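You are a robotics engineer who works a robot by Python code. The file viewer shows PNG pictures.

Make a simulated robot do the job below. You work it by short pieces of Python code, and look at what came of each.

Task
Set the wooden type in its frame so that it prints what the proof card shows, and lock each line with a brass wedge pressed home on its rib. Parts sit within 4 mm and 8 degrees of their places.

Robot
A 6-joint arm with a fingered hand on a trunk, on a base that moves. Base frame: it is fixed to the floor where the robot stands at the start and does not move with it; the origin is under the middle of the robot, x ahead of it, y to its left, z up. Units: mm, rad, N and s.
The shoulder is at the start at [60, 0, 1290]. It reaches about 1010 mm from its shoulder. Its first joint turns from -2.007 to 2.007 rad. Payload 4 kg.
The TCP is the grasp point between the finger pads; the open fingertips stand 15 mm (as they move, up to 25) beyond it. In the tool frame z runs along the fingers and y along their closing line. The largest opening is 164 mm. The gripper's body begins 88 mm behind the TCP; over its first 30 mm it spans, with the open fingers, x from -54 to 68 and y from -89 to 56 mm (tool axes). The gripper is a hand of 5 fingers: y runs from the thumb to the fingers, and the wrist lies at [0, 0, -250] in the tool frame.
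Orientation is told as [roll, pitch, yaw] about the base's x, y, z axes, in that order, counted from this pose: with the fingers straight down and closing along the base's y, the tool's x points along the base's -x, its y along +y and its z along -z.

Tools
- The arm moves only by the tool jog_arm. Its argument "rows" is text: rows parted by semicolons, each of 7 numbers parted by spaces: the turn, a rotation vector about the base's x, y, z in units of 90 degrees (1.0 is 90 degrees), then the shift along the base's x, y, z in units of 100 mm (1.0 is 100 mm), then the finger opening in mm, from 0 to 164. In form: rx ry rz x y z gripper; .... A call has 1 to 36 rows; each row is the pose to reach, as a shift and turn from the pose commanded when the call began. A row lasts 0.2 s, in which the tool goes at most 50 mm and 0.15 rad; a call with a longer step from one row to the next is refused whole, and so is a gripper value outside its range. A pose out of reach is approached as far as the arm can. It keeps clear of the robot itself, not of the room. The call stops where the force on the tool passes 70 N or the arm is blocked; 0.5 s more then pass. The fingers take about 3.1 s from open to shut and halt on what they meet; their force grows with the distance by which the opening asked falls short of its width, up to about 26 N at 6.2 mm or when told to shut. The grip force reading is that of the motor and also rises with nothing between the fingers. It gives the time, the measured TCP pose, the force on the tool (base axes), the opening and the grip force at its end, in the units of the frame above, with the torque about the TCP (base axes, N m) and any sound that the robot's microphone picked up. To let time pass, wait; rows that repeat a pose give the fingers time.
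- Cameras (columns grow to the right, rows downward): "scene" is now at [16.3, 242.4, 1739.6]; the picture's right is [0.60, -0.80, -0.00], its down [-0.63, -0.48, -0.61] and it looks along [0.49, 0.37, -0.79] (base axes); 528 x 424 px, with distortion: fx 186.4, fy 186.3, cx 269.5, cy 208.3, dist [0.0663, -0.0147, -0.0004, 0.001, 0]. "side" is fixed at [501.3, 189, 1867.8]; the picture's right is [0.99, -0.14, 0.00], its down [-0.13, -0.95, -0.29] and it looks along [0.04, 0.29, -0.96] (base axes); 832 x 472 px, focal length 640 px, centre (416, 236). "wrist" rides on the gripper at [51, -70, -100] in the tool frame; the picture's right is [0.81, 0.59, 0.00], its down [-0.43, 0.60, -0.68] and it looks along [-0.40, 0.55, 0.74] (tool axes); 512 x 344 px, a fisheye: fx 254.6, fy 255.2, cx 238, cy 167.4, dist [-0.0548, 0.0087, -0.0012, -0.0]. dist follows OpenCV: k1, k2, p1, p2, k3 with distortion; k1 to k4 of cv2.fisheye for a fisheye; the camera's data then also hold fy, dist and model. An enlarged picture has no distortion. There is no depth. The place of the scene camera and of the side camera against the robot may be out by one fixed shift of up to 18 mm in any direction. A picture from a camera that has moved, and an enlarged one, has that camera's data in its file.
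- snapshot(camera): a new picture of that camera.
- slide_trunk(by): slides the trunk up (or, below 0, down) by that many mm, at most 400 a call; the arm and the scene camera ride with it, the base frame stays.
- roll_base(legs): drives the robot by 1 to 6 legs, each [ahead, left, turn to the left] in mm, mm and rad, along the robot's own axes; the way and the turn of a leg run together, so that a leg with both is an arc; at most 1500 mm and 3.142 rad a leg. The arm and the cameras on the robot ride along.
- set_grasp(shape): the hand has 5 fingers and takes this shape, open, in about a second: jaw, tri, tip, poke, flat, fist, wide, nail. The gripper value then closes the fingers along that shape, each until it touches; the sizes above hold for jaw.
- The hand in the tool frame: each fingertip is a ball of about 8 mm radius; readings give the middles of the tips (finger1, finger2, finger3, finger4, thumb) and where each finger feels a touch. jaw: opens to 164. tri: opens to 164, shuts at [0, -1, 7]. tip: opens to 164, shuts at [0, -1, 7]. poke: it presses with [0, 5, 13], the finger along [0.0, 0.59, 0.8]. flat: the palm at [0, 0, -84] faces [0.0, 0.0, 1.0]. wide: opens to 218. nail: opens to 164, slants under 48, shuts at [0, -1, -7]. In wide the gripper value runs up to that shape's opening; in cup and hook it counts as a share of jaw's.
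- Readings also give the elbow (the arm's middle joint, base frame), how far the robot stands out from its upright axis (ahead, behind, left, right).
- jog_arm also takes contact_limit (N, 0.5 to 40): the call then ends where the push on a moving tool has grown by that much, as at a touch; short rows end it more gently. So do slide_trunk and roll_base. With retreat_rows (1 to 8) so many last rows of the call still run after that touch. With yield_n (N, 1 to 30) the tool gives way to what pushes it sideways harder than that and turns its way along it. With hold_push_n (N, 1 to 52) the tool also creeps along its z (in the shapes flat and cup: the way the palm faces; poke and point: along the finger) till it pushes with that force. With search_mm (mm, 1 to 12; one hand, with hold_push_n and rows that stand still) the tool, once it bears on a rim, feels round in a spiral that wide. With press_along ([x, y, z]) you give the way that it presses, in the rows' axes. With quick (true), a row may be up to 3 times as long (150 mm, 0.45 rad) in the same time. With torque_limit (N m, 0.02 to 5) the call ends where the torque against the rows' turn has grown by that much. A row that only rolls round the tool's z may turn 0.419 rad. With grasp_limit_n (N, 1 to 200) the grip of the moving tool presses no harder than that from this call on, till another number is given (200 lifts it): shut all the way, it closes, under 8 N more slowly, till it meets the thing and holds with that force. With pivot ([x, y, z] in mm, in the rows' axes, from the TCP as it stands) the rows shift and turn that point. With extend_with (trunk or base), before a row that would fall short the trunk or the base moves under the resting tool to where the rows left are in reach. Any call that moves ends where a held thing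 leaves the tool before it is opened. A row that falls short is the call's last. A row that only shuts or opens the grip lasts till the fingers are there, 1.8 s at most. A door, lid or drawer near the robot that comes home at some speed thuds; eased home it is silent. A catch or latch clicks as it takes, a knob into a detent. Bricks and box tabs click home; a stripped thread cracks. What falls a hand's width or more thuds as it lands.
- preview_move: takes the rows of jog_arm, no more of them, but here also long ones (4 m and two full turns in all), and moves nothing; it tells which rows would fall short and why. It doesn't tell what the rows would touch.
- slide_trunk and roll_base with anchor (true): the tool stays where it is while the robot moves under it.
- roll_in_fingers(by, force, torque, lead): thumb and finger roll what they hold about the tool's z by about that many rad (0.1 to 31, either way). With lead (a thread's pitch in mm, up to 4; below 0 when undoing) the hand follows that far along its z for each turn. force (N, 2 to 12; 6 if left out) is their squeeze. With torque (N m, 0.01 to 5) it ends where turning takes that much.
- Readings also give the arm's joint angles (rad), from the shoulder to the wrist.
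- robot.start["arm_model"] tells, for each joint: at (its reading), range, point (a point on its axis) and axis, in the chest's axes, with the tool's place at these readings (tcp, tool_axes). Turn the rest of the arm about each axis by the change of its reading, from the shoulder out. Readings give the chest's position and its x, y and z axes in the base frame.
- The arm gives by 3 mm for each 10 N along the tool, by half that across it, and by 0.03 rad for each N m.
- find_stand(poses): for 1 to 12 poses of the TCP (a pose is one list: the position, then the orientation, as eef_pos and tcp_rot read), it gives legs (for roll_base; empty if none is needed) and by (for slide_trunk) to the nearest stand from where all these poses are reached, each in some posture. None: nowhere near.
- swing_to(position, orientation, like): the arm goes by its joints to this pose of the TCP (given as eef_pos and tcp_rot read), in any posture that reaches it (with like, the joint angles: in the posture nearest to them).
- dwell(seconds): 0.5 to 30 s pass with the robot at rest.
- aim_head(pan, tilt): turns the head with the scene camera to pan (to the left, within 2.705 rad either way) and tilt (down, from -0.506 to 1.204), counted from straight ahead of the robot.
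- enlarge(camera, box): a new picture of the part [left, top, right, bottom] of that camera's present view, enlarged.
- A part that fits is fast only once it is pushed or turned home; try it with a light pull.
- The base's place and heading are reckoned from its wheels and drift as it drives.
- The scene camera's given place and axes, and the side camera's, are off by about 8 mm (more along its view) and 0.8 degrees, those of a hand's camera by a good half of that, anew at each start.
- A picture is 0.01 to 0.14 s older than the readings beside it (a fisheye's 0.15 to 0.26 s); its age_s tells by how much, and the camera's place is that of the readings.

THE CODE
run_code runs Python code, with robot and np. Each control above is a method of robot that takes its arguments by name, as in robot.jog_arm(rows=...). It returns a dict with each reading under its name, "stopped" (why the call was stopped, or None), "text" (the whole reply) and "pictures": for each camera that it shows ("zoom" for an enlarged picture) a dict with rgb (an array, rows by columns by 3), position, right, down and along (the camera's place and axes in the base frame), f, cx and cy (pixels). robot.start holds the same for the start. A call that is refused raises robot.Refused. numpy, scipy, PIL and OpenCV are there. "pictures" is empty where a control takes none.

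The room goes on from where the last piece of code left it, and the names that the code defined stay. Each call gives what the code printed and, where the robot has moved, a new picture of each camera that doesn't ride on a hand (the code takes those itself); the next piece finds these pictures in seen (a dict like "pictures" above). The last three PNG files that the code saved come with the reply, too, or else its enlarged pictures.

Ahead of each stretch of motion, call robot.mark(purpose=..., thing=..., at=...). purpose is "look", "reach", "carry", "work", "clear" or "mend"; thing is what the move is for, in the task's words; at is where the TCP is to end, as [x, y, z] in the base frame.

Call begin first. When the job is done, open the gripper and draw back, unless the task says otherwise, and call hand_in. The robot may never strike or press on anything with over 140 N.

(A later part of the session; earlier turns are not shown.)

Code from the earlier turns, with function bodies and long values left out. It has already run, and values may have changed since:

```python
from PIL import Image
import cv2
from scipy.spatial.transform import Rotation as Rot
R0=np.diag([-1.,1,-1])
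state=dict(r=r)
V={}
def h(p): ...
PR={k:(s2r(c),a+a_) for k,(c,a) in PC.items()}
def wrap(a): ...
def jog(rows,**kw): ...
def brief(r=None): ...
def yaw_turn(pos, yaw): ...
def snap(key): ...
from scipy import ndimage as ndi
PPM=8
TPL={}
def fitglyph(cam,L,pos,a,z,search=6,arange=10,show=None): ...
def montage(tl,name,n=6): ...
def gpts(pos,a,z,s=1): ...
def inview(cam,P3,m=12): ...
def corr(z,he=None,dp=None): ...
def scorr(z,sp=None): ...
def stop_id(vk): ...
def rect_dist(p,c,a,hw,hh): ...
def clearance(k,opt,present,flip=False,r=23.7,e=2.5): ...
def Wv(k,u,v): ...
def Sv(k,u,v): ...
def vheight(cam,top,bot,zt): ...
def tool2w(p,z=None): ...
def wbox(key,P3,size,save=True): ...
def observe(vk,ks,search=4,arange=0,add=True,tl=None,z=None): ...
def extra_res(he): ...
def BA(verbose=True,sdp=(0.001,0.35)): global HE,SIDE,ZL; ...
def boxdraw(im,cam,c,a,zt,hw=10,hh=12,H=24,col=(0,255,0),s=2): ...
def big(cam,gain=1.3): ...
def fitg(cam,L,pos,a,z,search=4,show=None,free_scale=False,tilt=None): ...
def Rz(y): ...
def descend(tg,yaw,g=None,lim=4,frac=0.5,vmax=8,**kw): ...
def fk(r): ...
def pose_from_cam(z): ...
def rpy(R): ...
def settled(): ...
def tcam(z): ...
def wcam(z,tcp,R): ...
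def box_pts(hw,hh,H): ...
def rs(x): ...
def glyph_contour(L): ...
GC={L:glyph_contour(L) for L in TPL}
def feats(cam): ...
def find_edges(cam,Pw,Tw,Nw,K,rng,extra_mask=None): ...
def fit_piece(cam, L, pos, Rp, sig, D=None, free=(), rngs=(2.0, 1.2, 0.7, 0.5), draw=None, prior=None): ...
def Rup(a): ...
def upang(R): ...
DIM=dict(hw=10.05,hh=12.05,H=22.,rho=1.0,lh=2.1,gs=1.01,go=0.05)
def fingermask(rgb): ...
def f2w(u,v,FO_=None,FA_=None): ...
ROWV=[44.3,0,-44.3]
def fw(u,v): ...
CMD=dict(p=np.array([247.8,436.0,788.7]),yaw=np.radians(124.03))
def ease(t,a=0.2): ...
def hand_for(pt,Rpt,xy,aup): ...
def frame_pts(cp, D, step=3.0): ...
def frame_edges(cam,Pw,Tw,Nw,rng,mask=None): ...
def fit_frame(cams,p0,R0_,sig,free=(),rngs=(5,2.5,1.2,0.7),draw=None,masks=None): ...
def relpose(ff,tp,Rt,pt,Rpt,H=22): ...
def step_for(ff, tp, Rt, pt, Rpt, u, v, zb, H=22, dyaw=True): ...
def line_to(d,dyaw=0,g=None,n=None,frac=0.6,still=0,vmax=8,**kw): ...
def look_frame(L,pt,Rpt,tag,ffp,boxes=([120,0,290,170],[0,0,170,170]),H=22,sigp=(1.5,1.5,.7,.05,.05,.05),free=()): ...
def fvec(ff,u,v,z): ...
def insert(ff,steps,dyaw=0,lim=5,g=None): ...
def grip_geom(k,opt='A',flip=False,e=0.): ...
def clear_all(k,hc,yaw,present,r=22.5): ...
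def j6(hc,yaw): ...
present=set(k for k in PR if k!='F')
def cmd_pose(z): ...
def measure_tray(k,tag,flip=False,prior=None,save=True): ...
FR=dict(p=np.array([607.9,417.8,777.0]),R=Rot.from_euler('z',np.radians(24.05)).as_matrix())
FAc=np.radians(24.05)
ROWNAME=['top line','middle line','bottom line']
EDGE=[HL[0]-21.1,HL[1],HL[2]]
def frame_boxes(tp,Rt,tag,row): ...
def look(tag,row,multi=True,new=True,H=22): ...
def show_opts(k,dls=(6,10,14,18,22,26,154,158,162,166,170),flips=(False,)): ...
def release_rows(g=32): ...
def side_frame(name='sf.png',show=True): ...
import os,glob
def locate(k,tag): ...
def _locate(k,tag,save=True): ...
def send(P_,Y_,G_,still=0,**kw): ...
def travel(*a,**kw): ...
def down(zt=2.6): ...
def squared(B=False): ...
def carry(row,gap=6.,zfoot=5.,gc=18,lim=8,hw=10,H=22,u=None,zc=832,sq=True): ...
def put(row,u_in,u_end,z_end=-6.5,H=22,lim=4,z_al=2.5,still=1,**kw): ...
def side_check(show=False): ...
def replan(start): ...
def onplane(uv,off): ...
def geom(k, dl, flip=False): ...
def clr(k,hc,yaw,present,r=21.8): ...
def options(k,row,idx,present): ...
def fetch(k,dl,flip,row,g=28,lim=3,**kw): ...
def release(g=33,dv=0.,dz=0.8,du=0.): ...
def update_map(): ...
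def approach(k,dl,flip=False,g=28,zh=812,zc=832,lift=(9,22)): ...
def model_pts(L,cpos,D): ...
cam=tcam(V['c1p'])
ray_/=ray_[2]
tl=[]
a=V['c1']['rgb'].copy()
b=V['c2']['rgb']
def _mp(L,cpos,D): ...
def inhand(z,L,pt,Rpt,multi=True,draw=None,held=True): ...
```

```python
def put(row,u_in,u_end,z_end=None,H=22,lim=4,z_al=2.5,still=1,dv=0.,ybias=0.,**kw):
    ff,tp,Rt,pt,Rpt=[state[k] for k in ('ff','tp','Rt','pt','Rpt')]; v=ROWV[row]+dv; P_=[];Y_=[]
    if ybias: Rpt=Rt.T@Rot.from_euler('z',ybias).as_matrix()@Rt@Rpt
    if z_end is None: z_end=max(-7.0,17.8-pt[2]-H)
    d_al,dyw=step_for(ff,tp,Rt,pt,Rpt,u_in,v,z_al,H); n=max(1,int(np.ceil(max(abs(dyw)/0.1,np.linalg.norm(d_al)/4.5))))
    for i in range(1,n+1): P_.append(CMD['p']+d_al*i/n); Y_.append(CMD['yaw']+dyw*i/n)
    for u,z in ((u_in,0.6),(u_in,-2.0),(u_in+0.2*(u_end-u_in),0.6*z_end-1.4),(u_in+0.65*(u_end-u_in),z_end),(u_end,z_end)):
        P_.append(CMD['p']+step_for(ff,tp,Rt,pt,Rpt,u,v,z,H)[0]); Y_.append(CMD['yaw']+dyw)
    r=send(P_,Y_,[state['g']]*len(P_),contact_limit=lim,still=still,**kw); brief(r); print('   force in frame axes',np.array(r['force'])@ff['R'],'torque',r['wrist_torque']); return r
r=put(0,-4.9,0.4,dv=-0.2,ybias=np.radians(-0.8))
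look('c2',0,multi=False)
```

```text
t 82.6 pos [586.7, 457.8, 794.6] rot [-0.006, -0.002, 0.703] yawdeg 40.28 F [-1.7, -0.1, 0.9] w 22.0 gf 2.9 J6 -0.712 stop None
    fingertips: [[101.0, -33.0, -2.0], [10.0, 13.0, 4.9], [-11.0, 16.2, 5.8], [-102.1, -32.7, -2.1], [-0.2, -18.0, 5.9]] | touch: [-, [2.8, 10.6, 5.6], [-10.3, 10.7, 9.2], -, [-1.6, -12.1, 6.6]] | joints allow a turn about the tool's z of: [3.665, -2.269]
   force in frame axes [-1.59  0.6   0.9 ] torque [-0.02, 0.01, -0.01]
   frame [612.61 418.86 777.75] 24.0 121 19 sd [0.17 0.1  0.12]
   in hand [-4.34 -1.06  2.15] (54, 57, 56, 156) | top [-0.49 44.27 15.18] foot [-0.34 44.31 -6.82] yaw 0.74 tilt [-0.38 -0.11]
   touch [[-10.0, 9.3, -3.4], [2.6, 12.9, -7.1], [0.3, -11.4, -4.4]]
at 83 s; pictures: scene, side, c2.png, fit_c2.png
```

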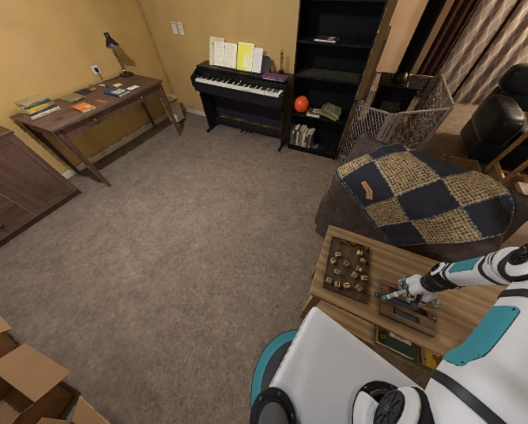

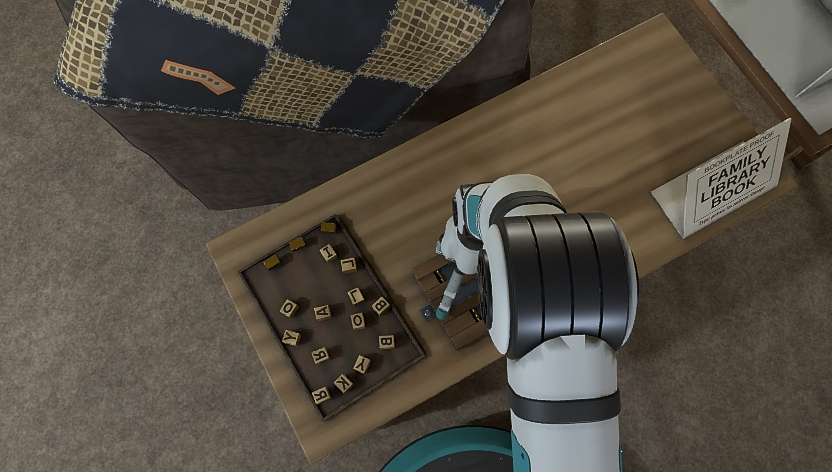

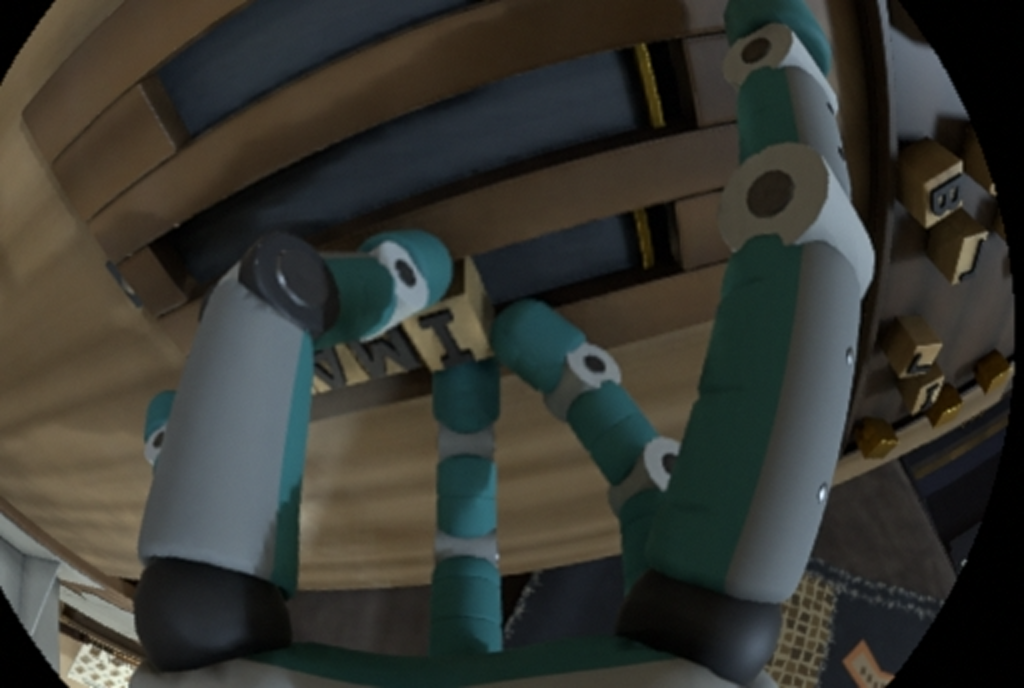

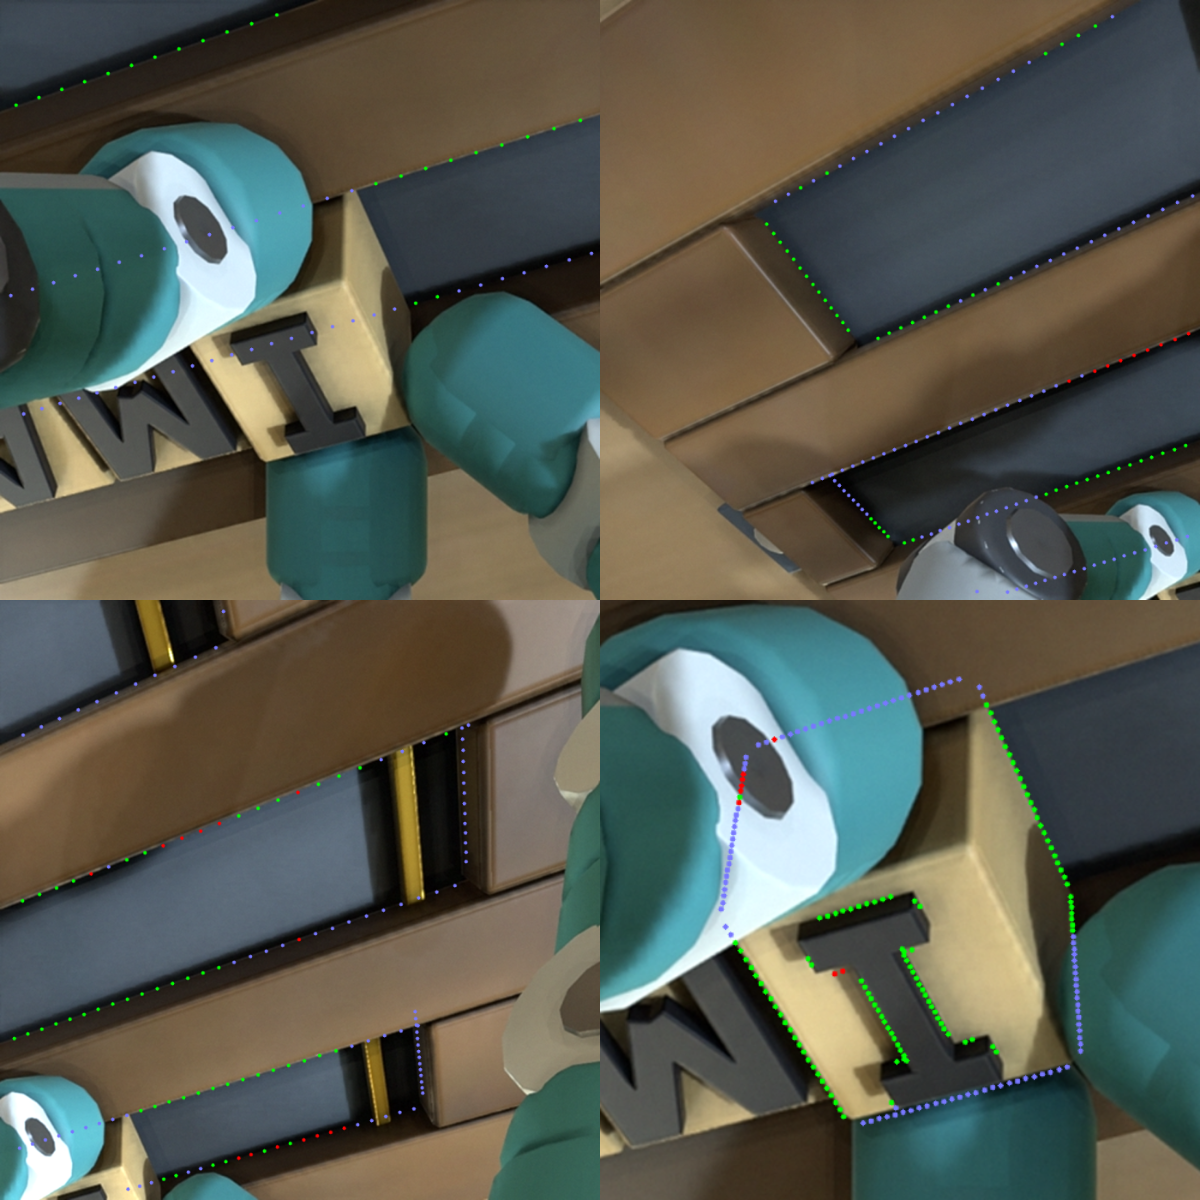

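```python
CMD['tilt']=0.; VAX=np.array([-np.sin(FAc),np.cos(FAc),0])
def Rcmd(yaw,tilt): return Rot.from_rotvec(-tilt*VAX)*Rot.from_euler('z',yaw)
def send(P_,Y_,G_,still=0,T_=None,**kw):
    T_=[CMD['tilt']]*len(P_) if T_ is None else list(T_)
    P_=list(P_)+[P_[-1]]*still; Y_=list(Y_)+[Y_[-1]]*still; G_=list(G_)+[G_[-1]]*still; T_=T_+[T_[-1]]*still
    p0=CMD['p'].copy(); y0=CMD['yaw']; Ri=Rcmd(y0,CMD['tilt']).inv(); rows=[]
    for p,y,g,t in zip(P_,Y_,G_,T_):
        rv=(Rcmd(y,t)*Ri).as_rotvec()
        if abs(y-y0)>3.0 and np.sign(rv[2])!=np.sign(y-y0): nr=np.linalg.norm(rv); rv=rv/nr*(nr-2*np.pi)
        rows.append((rv,np.array(p)-p0,g))
    r=jog(rows,**kw); i=len(P_)-1; CMD.update(p=np.array(P_[i],float),yaw=Y_[i],tilt=T_[i])
    if r['stopped'] and 'row' in r['stopped']:
        import re; i=int(re.search(r'row (\d+)',r['stopped']).group(1))-1
        a,b=(P_[i-1] if i else p0),P_[i]; CMD['p']=(np.array(a)+b)/2; CMD['yaw']=((Y_[i-1] if i else y0)+Y_[i])/2; CMD['tilt']=T_[i]; state['g']=G_[i]
    return r
def travel(tg,yaw,zc,g=None,lift=(),vmax=44,wmax=0.142,gspan=(0.0,0.5),pre=(),tilt=0.,still=2,**kw):
    p0=CMD['p'].copy(); y0=CMD['yaw']; tg=np.array(tg,float); d,j=yaw_turn(tg,yaw); d=wrap(yaw-y0)+2*np.pi*round((d-wrap(yaw-y0))/(2*np.pi))
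    P_=[p for p,_ in pre]; G_=[q for _,q in pre]; g0=G_[-1] if G_ else state['g']; g=g0 if g is None else g; p0=P_[-1] if P_ else p0
    P_+=[p0+[0,0,l] for l in lift]; G_+=[g0]*len(lift); Y_=[y0]*len(P_); T_=[CMD['tilt']]*len(P_); z1=P_[-1][2] if P_ else p0[2]
    for n in range(4,37-len(P_)-still):
        t=np.arange(n+1)/n; s=ease(t,min(0.35,3/n)); up=np.clip(t*n/2.5,0,1); dn=np.clip((1-t)*n/3.2,0,1); sm=lambda x:x*x*(3-2*x)
        zz=zc+(z1-zc)*(1-up)**2+(tg[2]-zc)*(1-sm(dn)); Pp=np.c_[p0[:2]+(tg[:2]-p0[:2])*s[:,None],zz]
        if np.linalg.norm(np.diff(Pp,axis=0),axis=1).max()<=vmax and np.abs(np.diff(s*d)).max()<=wmax: break
    G2=np.where(s>gspan[0],g,g0)
    P_+=list(Pp[1:]); Y_+=list(y0+d*s[1:]); G_+=list(G2[1:]); T_+=list(CMD['tilt']+(tilt-CMD['tilt'])*s[1:])
    print('rows',len(P_),'turn',round(np.degrees(d)),'J6',round(j,2)); return send(P_,Y_,G_,still=still,T_=T_,**kw)
def squared(B=False,flip=False):
    dl=np.radians(161. if B else 19.); Rq=Rz(dl).T@Rup(np.pi/2-{'L':np.pi/2,'R':-np.pi/2}.get(flip,0)); return np.array([-5.6,-1.3,1.8])*([-1,1,1] if B else 1),Rq
def carry(row,gap=6.,zfoot=5.,gc=18,lim=3,hw=10,H=22,u=None,zc=830,sq=True,tilt=0.):
    k,dl,flip=state['pick']; tilt=np.radians(tilt)
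    if sq: state['pt'],state['Rpt']=squared(dl>90,flip)
    pt,Rpt=state['pt'],state['Rpt']; u=EDGE[row]-hw-gap if u is None else u
    w=FR['p']+FR['R']@[u,ROWV[row],zfoot]; a0=upang(Rz(0)@Rpt); yaw=FAc+np.pi/2-a0; tg=w-Rcmd(yaw,tilt).as_matrix()@R0@(pt+Rpt@[0,0,-H])
    state['held']=('type '+k[0]) if k[0]!='W' else 'brass wedge'
    robot.mark(purpose='carry',thing=state['held']+' to the '+ROWNAME[row],at=(tg+fvec(FR,gap,0,-zfoot-7)).tolist())
    r=travel(tg,yaw,zc,pre=[(CMD['p'].copy(),gc)],lift=(6,17,30),grasp_limit_n=lim,tilt=tilt); brief(r); present.discard(k); return r
def release(g=33,dv=0.,du=0.):
    robot.mark(purpose='clear',thing=state.get('held','type'),at=(CMD['p']+[0,0,30]).tolist())
    p=CMD['p']+fvec(FR,du,dv,0.); r=send([p,p+[0,0,1.5],p+[0,0,5]],[CMD['yaw']]*3,[g]*3,grasp_limit_n=200); brief(r)
    ok=r['width']>g-2.5 and not r.get('touch'); print('   free:',ok); return ok
FR['p']=np.array([611.8,419.0,777.5]); TOFF=np.array([2.0,1.0]); ZFACE=785.8; EDGE[0]=-10.3
if release():
    lost=update_map(); print(lost); replan(3)
```

```text
t 84.6 pos [588.9, 455.1, 799.9] rot [-0.006, -0.002, 0.703] yawdeg 40.28 F [0.1, 1.1, 0.2] w 33.5 gf 0.0 J6 -0.712 stop None
    fingertips: [[112.1, -35.9, -9.8], [13.9, 18.6, 6.0], [-14.3, 19.2, 5.5], [-109.9, -36.7, -6.9], [-0.5, -24.9, 5.9]] | joints allow a turn about the tool's z of: [3.665, -2.269]
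   free: True
tray check, off: {'W1': ([-0.3, 0.9], np.float64(0.0), 0.71), 'W2': ([-0.5, 0.8], np.float64(-1.3), 0.74), 'W3': ([-0.7, 0.5], np.float64(-0.6), 0.65)}
{}
(0, 4, 'L') (0.4, 'L1', 20, False, (5.7, 'I1'), (2.4, 'B1'), -96)
(0, 5, 'Y') (1.9, 'Y2', 29, False, (1.4, 'K'), (2.6, 'Y1'), -155)
(1, 0, 'L') (2.6, 'L2', 11, 'L', (10.7, 'B1'), (2.5, 'B2'), 79)
(1, 1, 'I') (0.2, 'I1', 20, False, (7.6, 'W3'), (8.9, 'O1'), -26)
(1, 2, 'B') (0.3, 'B2', 20, False, (19.2, 'O2'), (15.4, 'B1'), -88)
(1, 3, 'R') (1.2, 'R1', 20, False, (21.5, 'A2'), (21.8, 'K'), 85)
(1, 4, 'A') (0.4, 'A2', 20, False, (15.0, 'O1'), (6.6, 'W2'), -90)
(1, 5, 'R') (9.2, 'R2', 8, False, (-0.8, 'K'), (13.1, 'Y1'), 101)
(1, 6, 'Y') (0.0, 'Y1', 20, False, (24.5, 'O1'), (36.5, 'K'), -54)
(2, 0, 'B') (0.9, 'B1', 20, False, (4.3, 'O2'), (23.6, 'O1'), 49)
(2, 1, 'O') (0.4, 'O2', 20, False, (63.6, 'K'), (32.5, 'K'), -4)
(2, 2, 'O') (0.7, 'O1', 20, True, (55.0, 'W1'), (42.9, 'W1'), -131)
(2, 3, 'K') (0.2, 'K', 20, False, (203.0, 'W1'), (198.4, 'W3'), -26)
at 85 s; pictures: scene, side, 222_zoom.png, 223_zoom.png, 224_zoom.png
```

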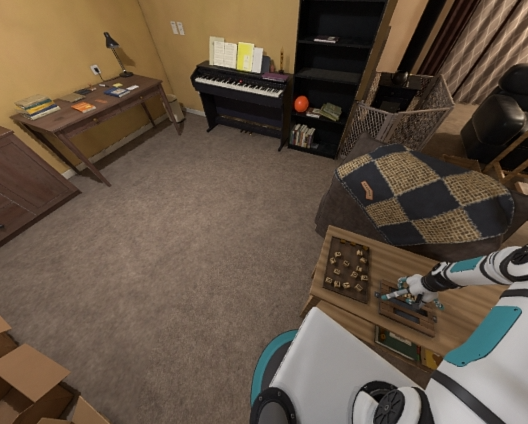

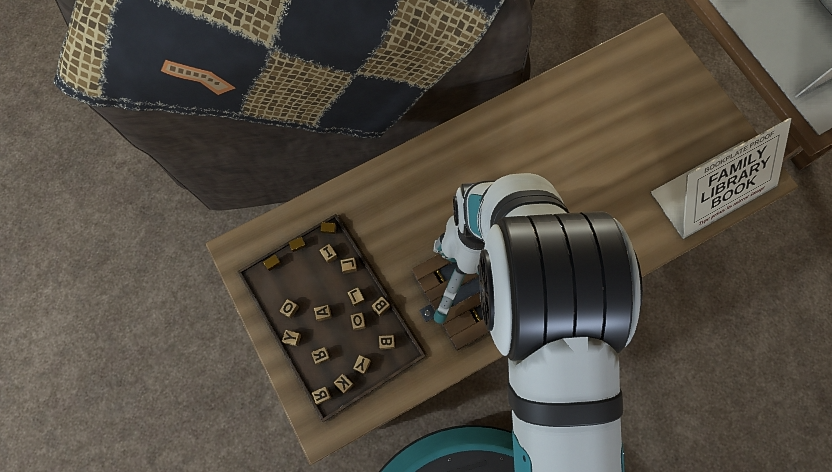

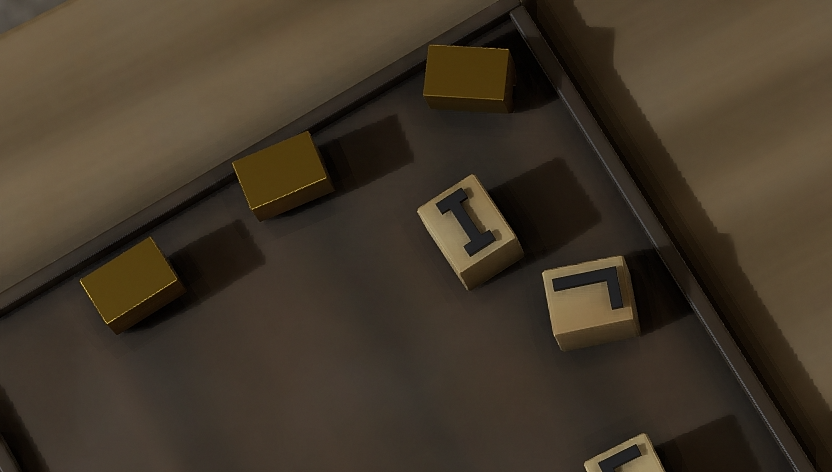

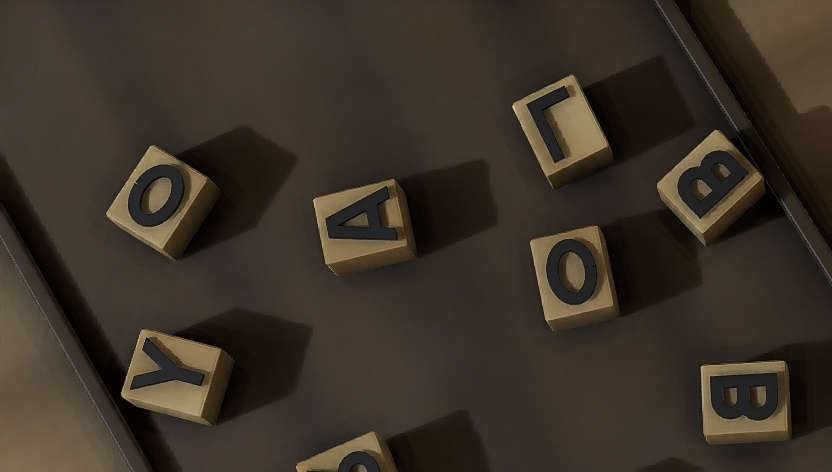

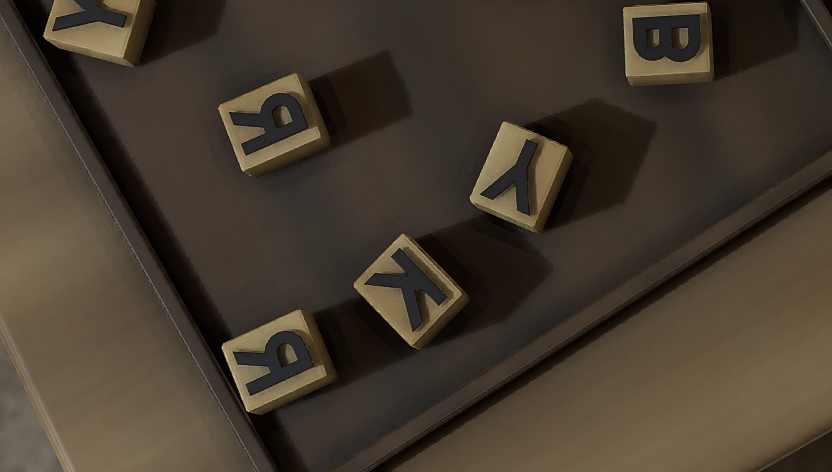

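```python
def approach(k,dl,flip=False,g=28,zh=812,zc=830,lift=(10,22)):
    hc,yaw=geom(k,dl,flip); hc=hc+TOFF
    robot.mark(purpose='reach',thing=('type '+k[0]) if k[0]!='W' else 'brass wedge',at=[*hc,788.4])
    brief(travel([*hc,zh],yaw,zc,g=g,lift=lift,gspan=(0.1,0.15)))
    state['pick']=(k,dl,flip); state['f']=locate(k,'h'+k)
def down(zt=2.6):
    k,dl,flip=state['pick']; f=state['f']; old=PR[k]; PR[k]=(f['p'][:2],upang(f['R'])); hc,yaw=geom(k,dl,flip); PR[k]=old
    d=np.array([*hc,f['p'][2]+zt])-CMD['p']; r=line_to(d,wrap(yaw-CMD['yaw']),frac=0.4,contact_limit=4,still=1); brief(r)
    f2=measure_tray(k,'g'+k,prior=(f['p'][:2],upang(f['R']))); tp,Rt=cmd_pose(V['g'+k])
    Rp=f2['R']@(np.diag([-1.,-1,1]) if flip is True else np.eye(3))
    state['pt']=(f2['p']-tp)@Rt; state['Rpt']=Rt.T@Rp; state['f2']=f2; print('   in tool',state['pt'])
    i=f2['inl']; return r['stopped'] is None and (i[0]+i[2])>0.35*(i[1]+i[3]) and np.linalg.norm(f2['p'][:2]-f['p'][:2])<2.2
def fetch(k,dl,flip,row,g=28,lim=3,**kw):
    approach(k,dl,flip,g=g); state['sidecam']=side_frame(show=True)
    if not state['f']['seen']: print('NOT SEEN'); return False
    if not down(): print('DOWN CHECK FAILED'); return False
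    for n in ('g'+k+'.png','fit_g'+k+'.png','h'+k+'.png','fit_h'+k+'.png'):
        if os.path.exists(n): os.remove(n)
    carry(row,lim=lim,**kw); look('c1',row); os.remove('c1.png'); return True
fetch('L1',20,False,0,gap=5.,tilt=4)
```

```text
rows 15 turn 77 J6 -1.67
t 88.2 pos [377.8, 459.2, 811.0] rot [-0.002, 0.003, 2.048] yawdeg 117.34 F [-0.6, -0.1, 0.0] w 28.1 gf 0.2 J6 -1.684 stop None
    mean force: [0.1, 0.2, -0.17] | fingertips: [[112.1, -35.9, -9.8], [12.8, 17.0, 6.5], [-13.3, 16.9, 6.5], [-111.2, -36.2, -9.1], [0.2, -21.1, 6.6]] | joints allow a turn about the tool's z of: [4.712, -1.222]
     L1 [-1.16  0.87 -0.64] da -0.1 0.59
     I1 [-1.84  1.4  -0.98] da 0.1 0.75
     L2 [-0.66  0.85  0.19] da -0.1 0.94
     B1 [-0.34  0.71  0.66] da -0.4 0.89
     A2 [-2.06  0.25 -0.61] da 0.2 0.88
     O1 [-0.11  1.49 -0.29] da 0.0 0.05
   map [378.24 467.92 786.17] own [378.39 467.82 786.17]
   offset [-0.57  0.79  0.37]
t 89.6 pos [376.9, 461.0, 789.9] rot [-0.002, 0.003, 2.048] yawdeg 117.34 F [0.3, 0.2, 0.0] w 28.1 gf 0.1 J6 -1.681 stop None
    fingertips: [[112.1, -35.9, -9.8], [12.8, 17.0, 6.5], [-13.3, 16.9, 6.5], [-111.2, -36.2, -9.1], [-1.0, -22.1, 5.5]] | joints allow a turn about the tool's z of: [4.712, -1.222]
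   L1 at [378.75 467.77 785.07] d [ 0.44 -0.1 ] da 0.6 (64, 75, 83, 156)
   in tool [-5.04 -2.05  3.7 ]
rows 17 turn -74 J6 -0.73
t 93.8 pos [563.3, 443.0, 805.1] rot [-0.023, -0.066, 0.756] yawdeg 43.32 F [-0.2, -0.3, -0.1] w 23.2 gf 3.3 J6 -0.506 stop None
    mean force: [-0.21, 0.17, 0.02] | fingertips: [[101.0, -32.8, -2.0], [9.7, 12.6, 6.2], [-12.0, 17.1, 6.1], [-106.3, -34.3, -4.9], [-0.3, -17.7, 6.2]] | touch: [-, -, [-10.1, 9.1, 5.4], -, [-1.8, -12.1, 5.6]] | joints allow a turn about the tool's z of: [3.491, -2.443]
   frame [609.95 420.48 777.17] 24.0 162 22 sd [0.17 0.08 0.1 ]
   in hand [-3.89 -0.71  1.54] (71, 75, 65, 156) | top [-27.65  42.21  27.3 ] foot [-25.49  42.27   5.41] yaw -0.12 tilt [-5.61 -0.13]
   touch [[2.5, 11.3, -4.0], [1.7, -11.5, -4.1]]
at 94 s; pictures: scene, side, sf.png, fit_c1.png
```

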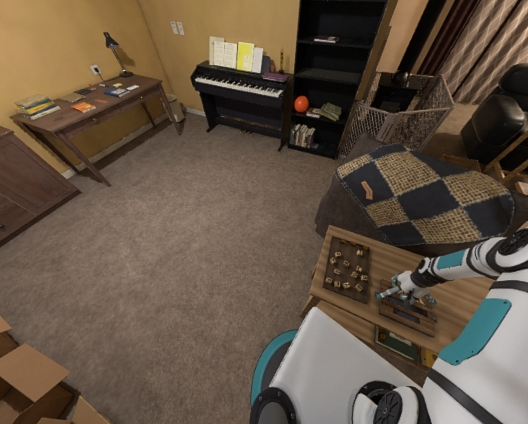

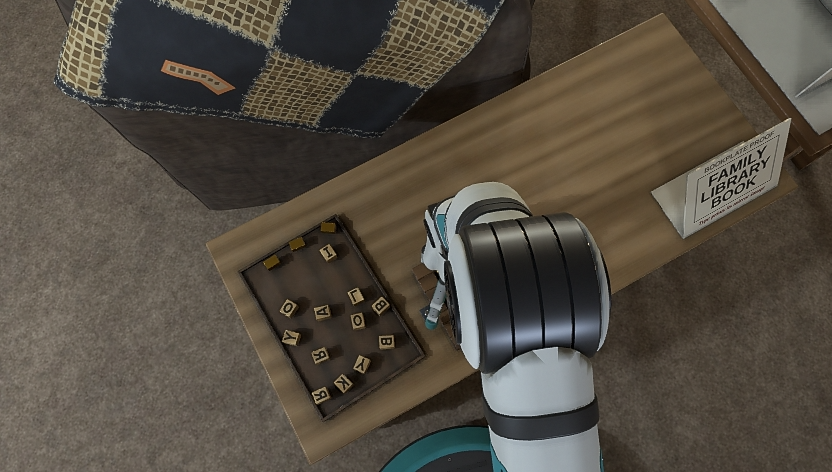

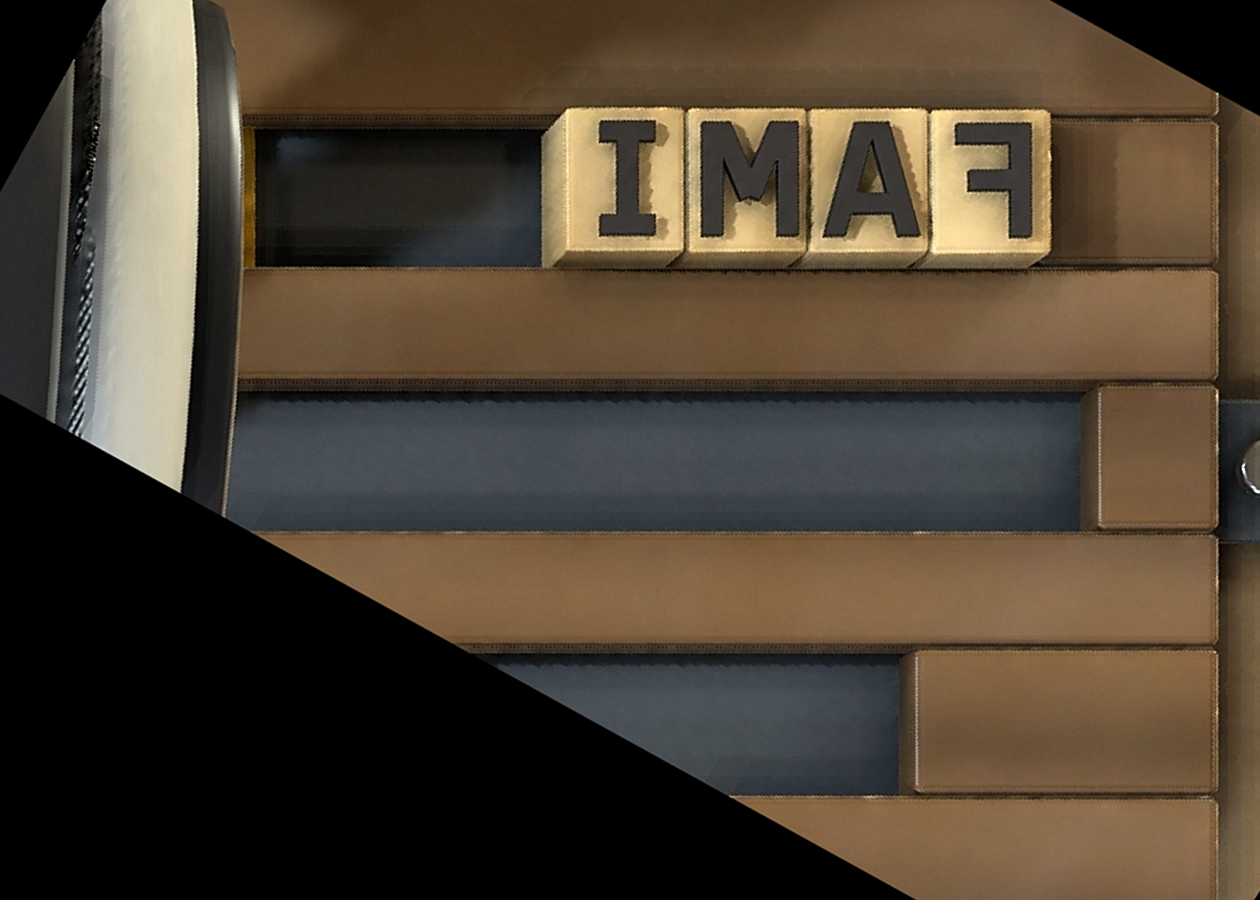

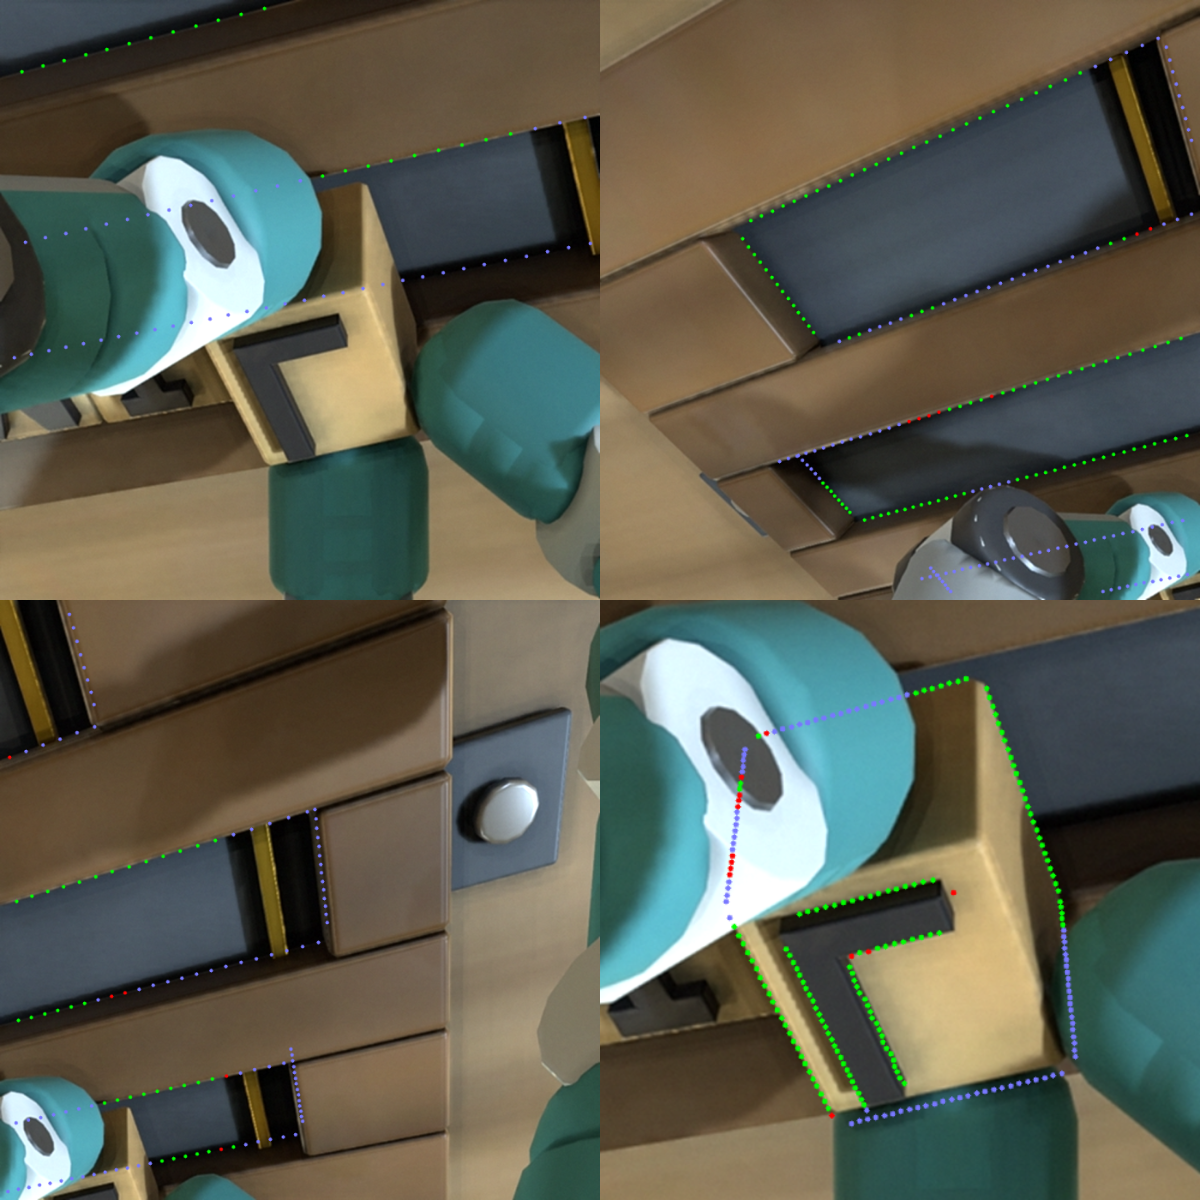

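```python
def place(row,packed,gap=2.2,over=0.3,dv=0.,ybias=0.,zx=0.,rel=True,rdv=0.):
    # packed: u of the piece's middle when the line is tight
    lean=state['bot'][0]-state['top'][0]; pt=state['pt']
    u_in=EDGE[row]-10-gap-max(0,-lean*0.7); u_end=packed+lean*0.78+over
    r=put(row,u_in,u_end,z_end=max(-7.0,17.8+zx-pt[2]-22),dv=dv,ybias=ybias)
    look('c2',row,multi=False); os.remove('c2.png'); b=state['bot']
    ok=b[2]<-3.5 and abs(b[1]-ROWV[row])<1.3 and abs(state['dy'])<0.05 and abs(b[0]-packed)<2.5
    print('   in channel:',ok)
    if ok and rel:
        EDGE[row]=min(b[0],state['top'][0])-10.1
        return release(dv=rdv)
    return False
EDGE[0]=-10.6
place(0,-20.6,zx=0.5)
```

```text
t 95.4 pos [569.0, 451.0, 794.9] rot [-0.024, -0.066, 0.756] yawdeg 43.32 F [0.0, -2.2, 1.2] w 23.1 gf 3.1 J6 -0.522 stop None
    fingertips: [[101.0, -32.8, -2.0], [9.7, 12.6, 6.2], [-11.1, 16.0, 5.8], [-106.3, -34.3, -4.9], [0.0, -19.3, 6.5]] | touch: [-, [3.3, 11.2, 6.0], [-8.7, 10.2, 6.4], -, [-2.2, -12.9, 5.4]] | joints allow a turn about the tool's z of: [3.491, -2.443]
   force in frame axes [-0.9  -2.01  1.2 ] torque [0.02, -0.02, -0.01]
   frame [611.8  419.1  778.01] 24.15 122 20 sd [0.17 0.08 0.1 ]
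   in hand [-6.25 -1.67 -0.33] (30, 75, 63, 156) | top [-19.38  46.17  17.89] foot [-20.35  46.18  -4.09] yaw 0.88 tilt [ 2.53 -0.04]
   touch [[-12.3, 9.2, -7.8], [-0.6, 12.0, -6.9], [0.3, -12.0, -5.7]]
   in channel: False
at 95 s; pictures: scene, side, fit_c2.png
```

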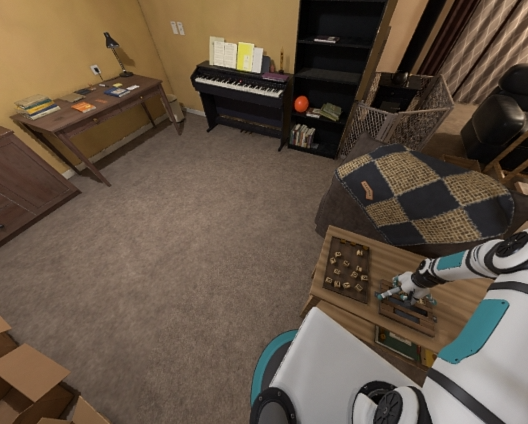

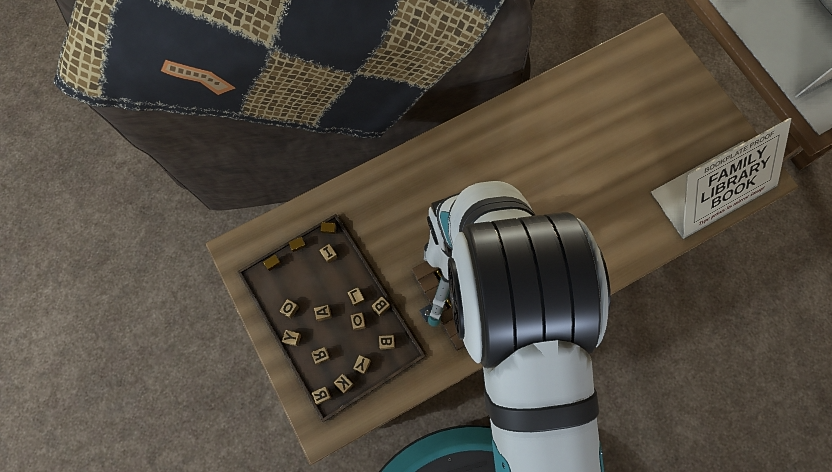

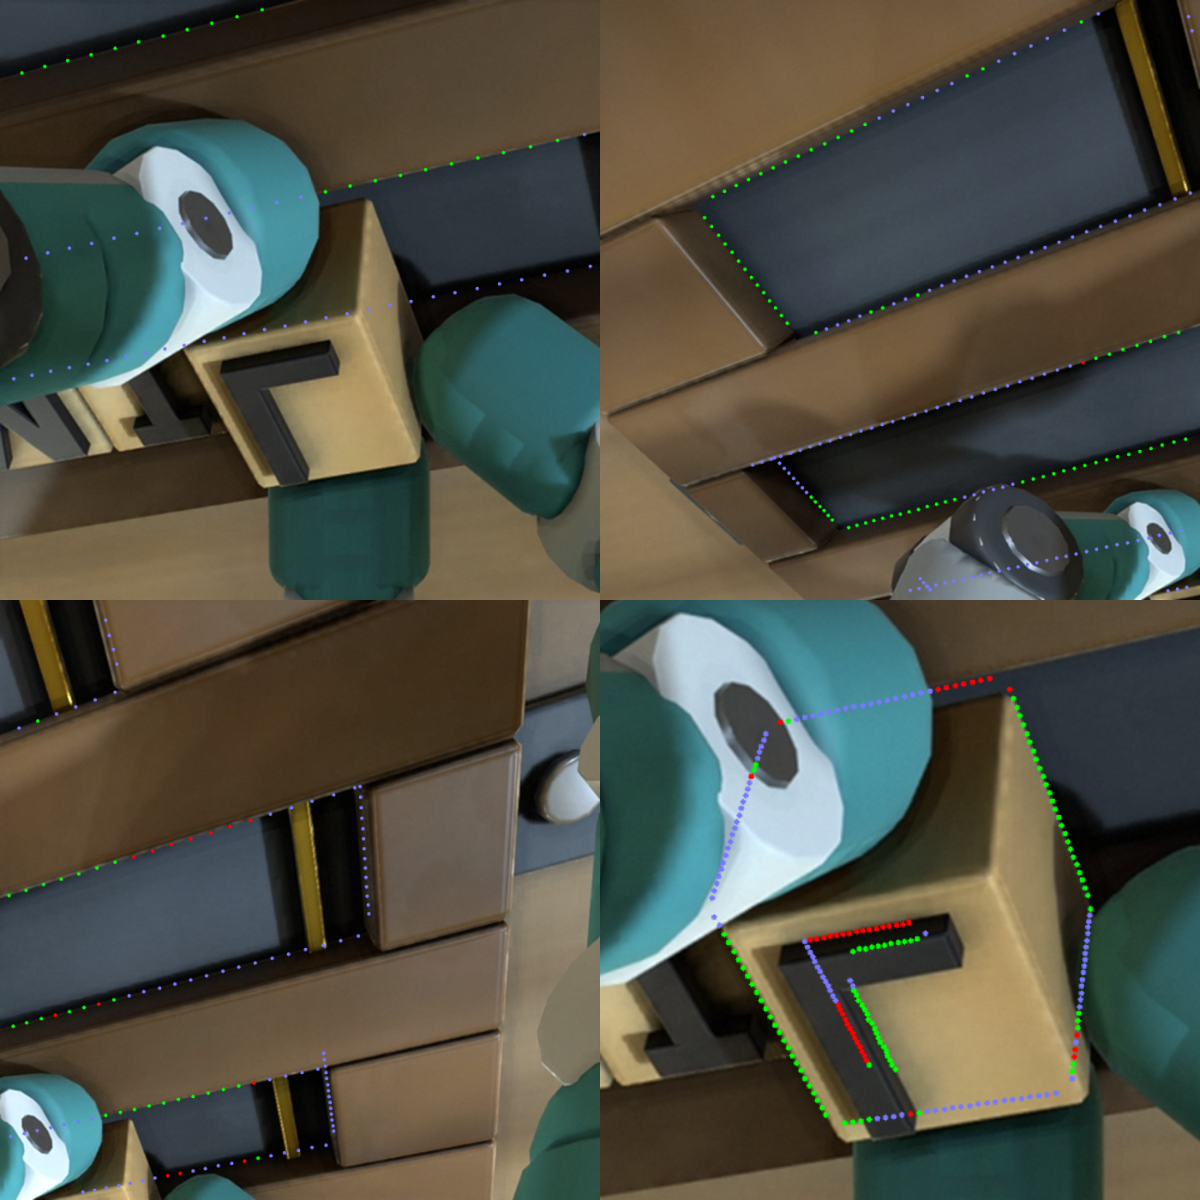

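```python
state['r']=robot.dwell(seconds=0.5); brief()
snap('c2'); state['snap']='c2'; wbox('c2p',tool2w([-5,-1,11]),120,False)
res=[]
for dz in (-2,-4,-6):
    for tl_ in (0,0.06):
        Rq=squared()[1]@Rot.from_euler('y',tl_).as_matrix(); t2=[]
        f=inhand(V['c2p'],'L',np.array([-5,-1,dz]),Rq,False,t2); res.append((f['inl'][0]+f['inl'][2],f)); print(dz,f['p'],f['inl'],f['D']['gs'],f['D']['lh'])
f=max(res,key=lambda x:x[0])[1]; state['pt'],state['Rpt']=f['p'],f['R']
look('c2',0,multi=False,new=False)
```

```text
t 96.0 pos [569.0, 451.1, 795.0] rot [-0.024, -0.066, 0.756] yawdeg 43.32 F [0.3, -1.6, 0.5] w 23.1 gf 2.9 J6 -0.52 stop None
    mean force: [0.23, -2.03, 1.03] | fingertips: [[101.0, -32.8, -2.0], [9.7, 12.6, 6.2], [-11.1, 16.0, 5.8], [-106.3, -34.3, -4.9], [0.0, -19.3, 6.5]] | touch: [-, [3.1, 10.3, 6.0], [-9.0, 9.7, 5.0], -, [-2.1, -13.6, 6.1]]
-2 [-5.02 -1.09 -2.58] (74, 75, 67, 156) 1.0213780053571715 2.3052532680282836
-2 [-5.03 -1.11 -2.56] (74, 75, 66, 156) 1.0192763958810829 2.3218769945517495
-4 [-5.01 -1.1  -2.6 ] (74, 75, 66, 156) 1.022356703482126 2.3039556772185272
-4 [-5.01 -1.11 -2.59] (74, 75, 66, 156) 1.0203204386440246 2.3121395132399973
-6 [-4.97 -1.12 -2.65] (73, 75, 67, 156) 1.0231807774942792 2.299500832313944
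-6 [-4.98 -1.13 -2.64] (74, 75, 67, 156) 1.0220873735084652 2.3023581267666384
   frame [611.39 418.77 777.54] 24.16 115 20 sd [0.17 0.09 0.11]
   in hand [-5.03 -1.11 -2.57] (74, 75, 66, 156) | top [-20.35  46.45  20.49] foot [-20.34  46.46  -1.51] yaw 0.72 tilt [-0.02 -0.02]
   touch [[-10.7, 8.2, -9.4], [0.9, 11.5, -7.6], [1.8, -12.8, -8.5]]
at 96 s; pictures: scene, side, c2.png, fit_c2.png
```

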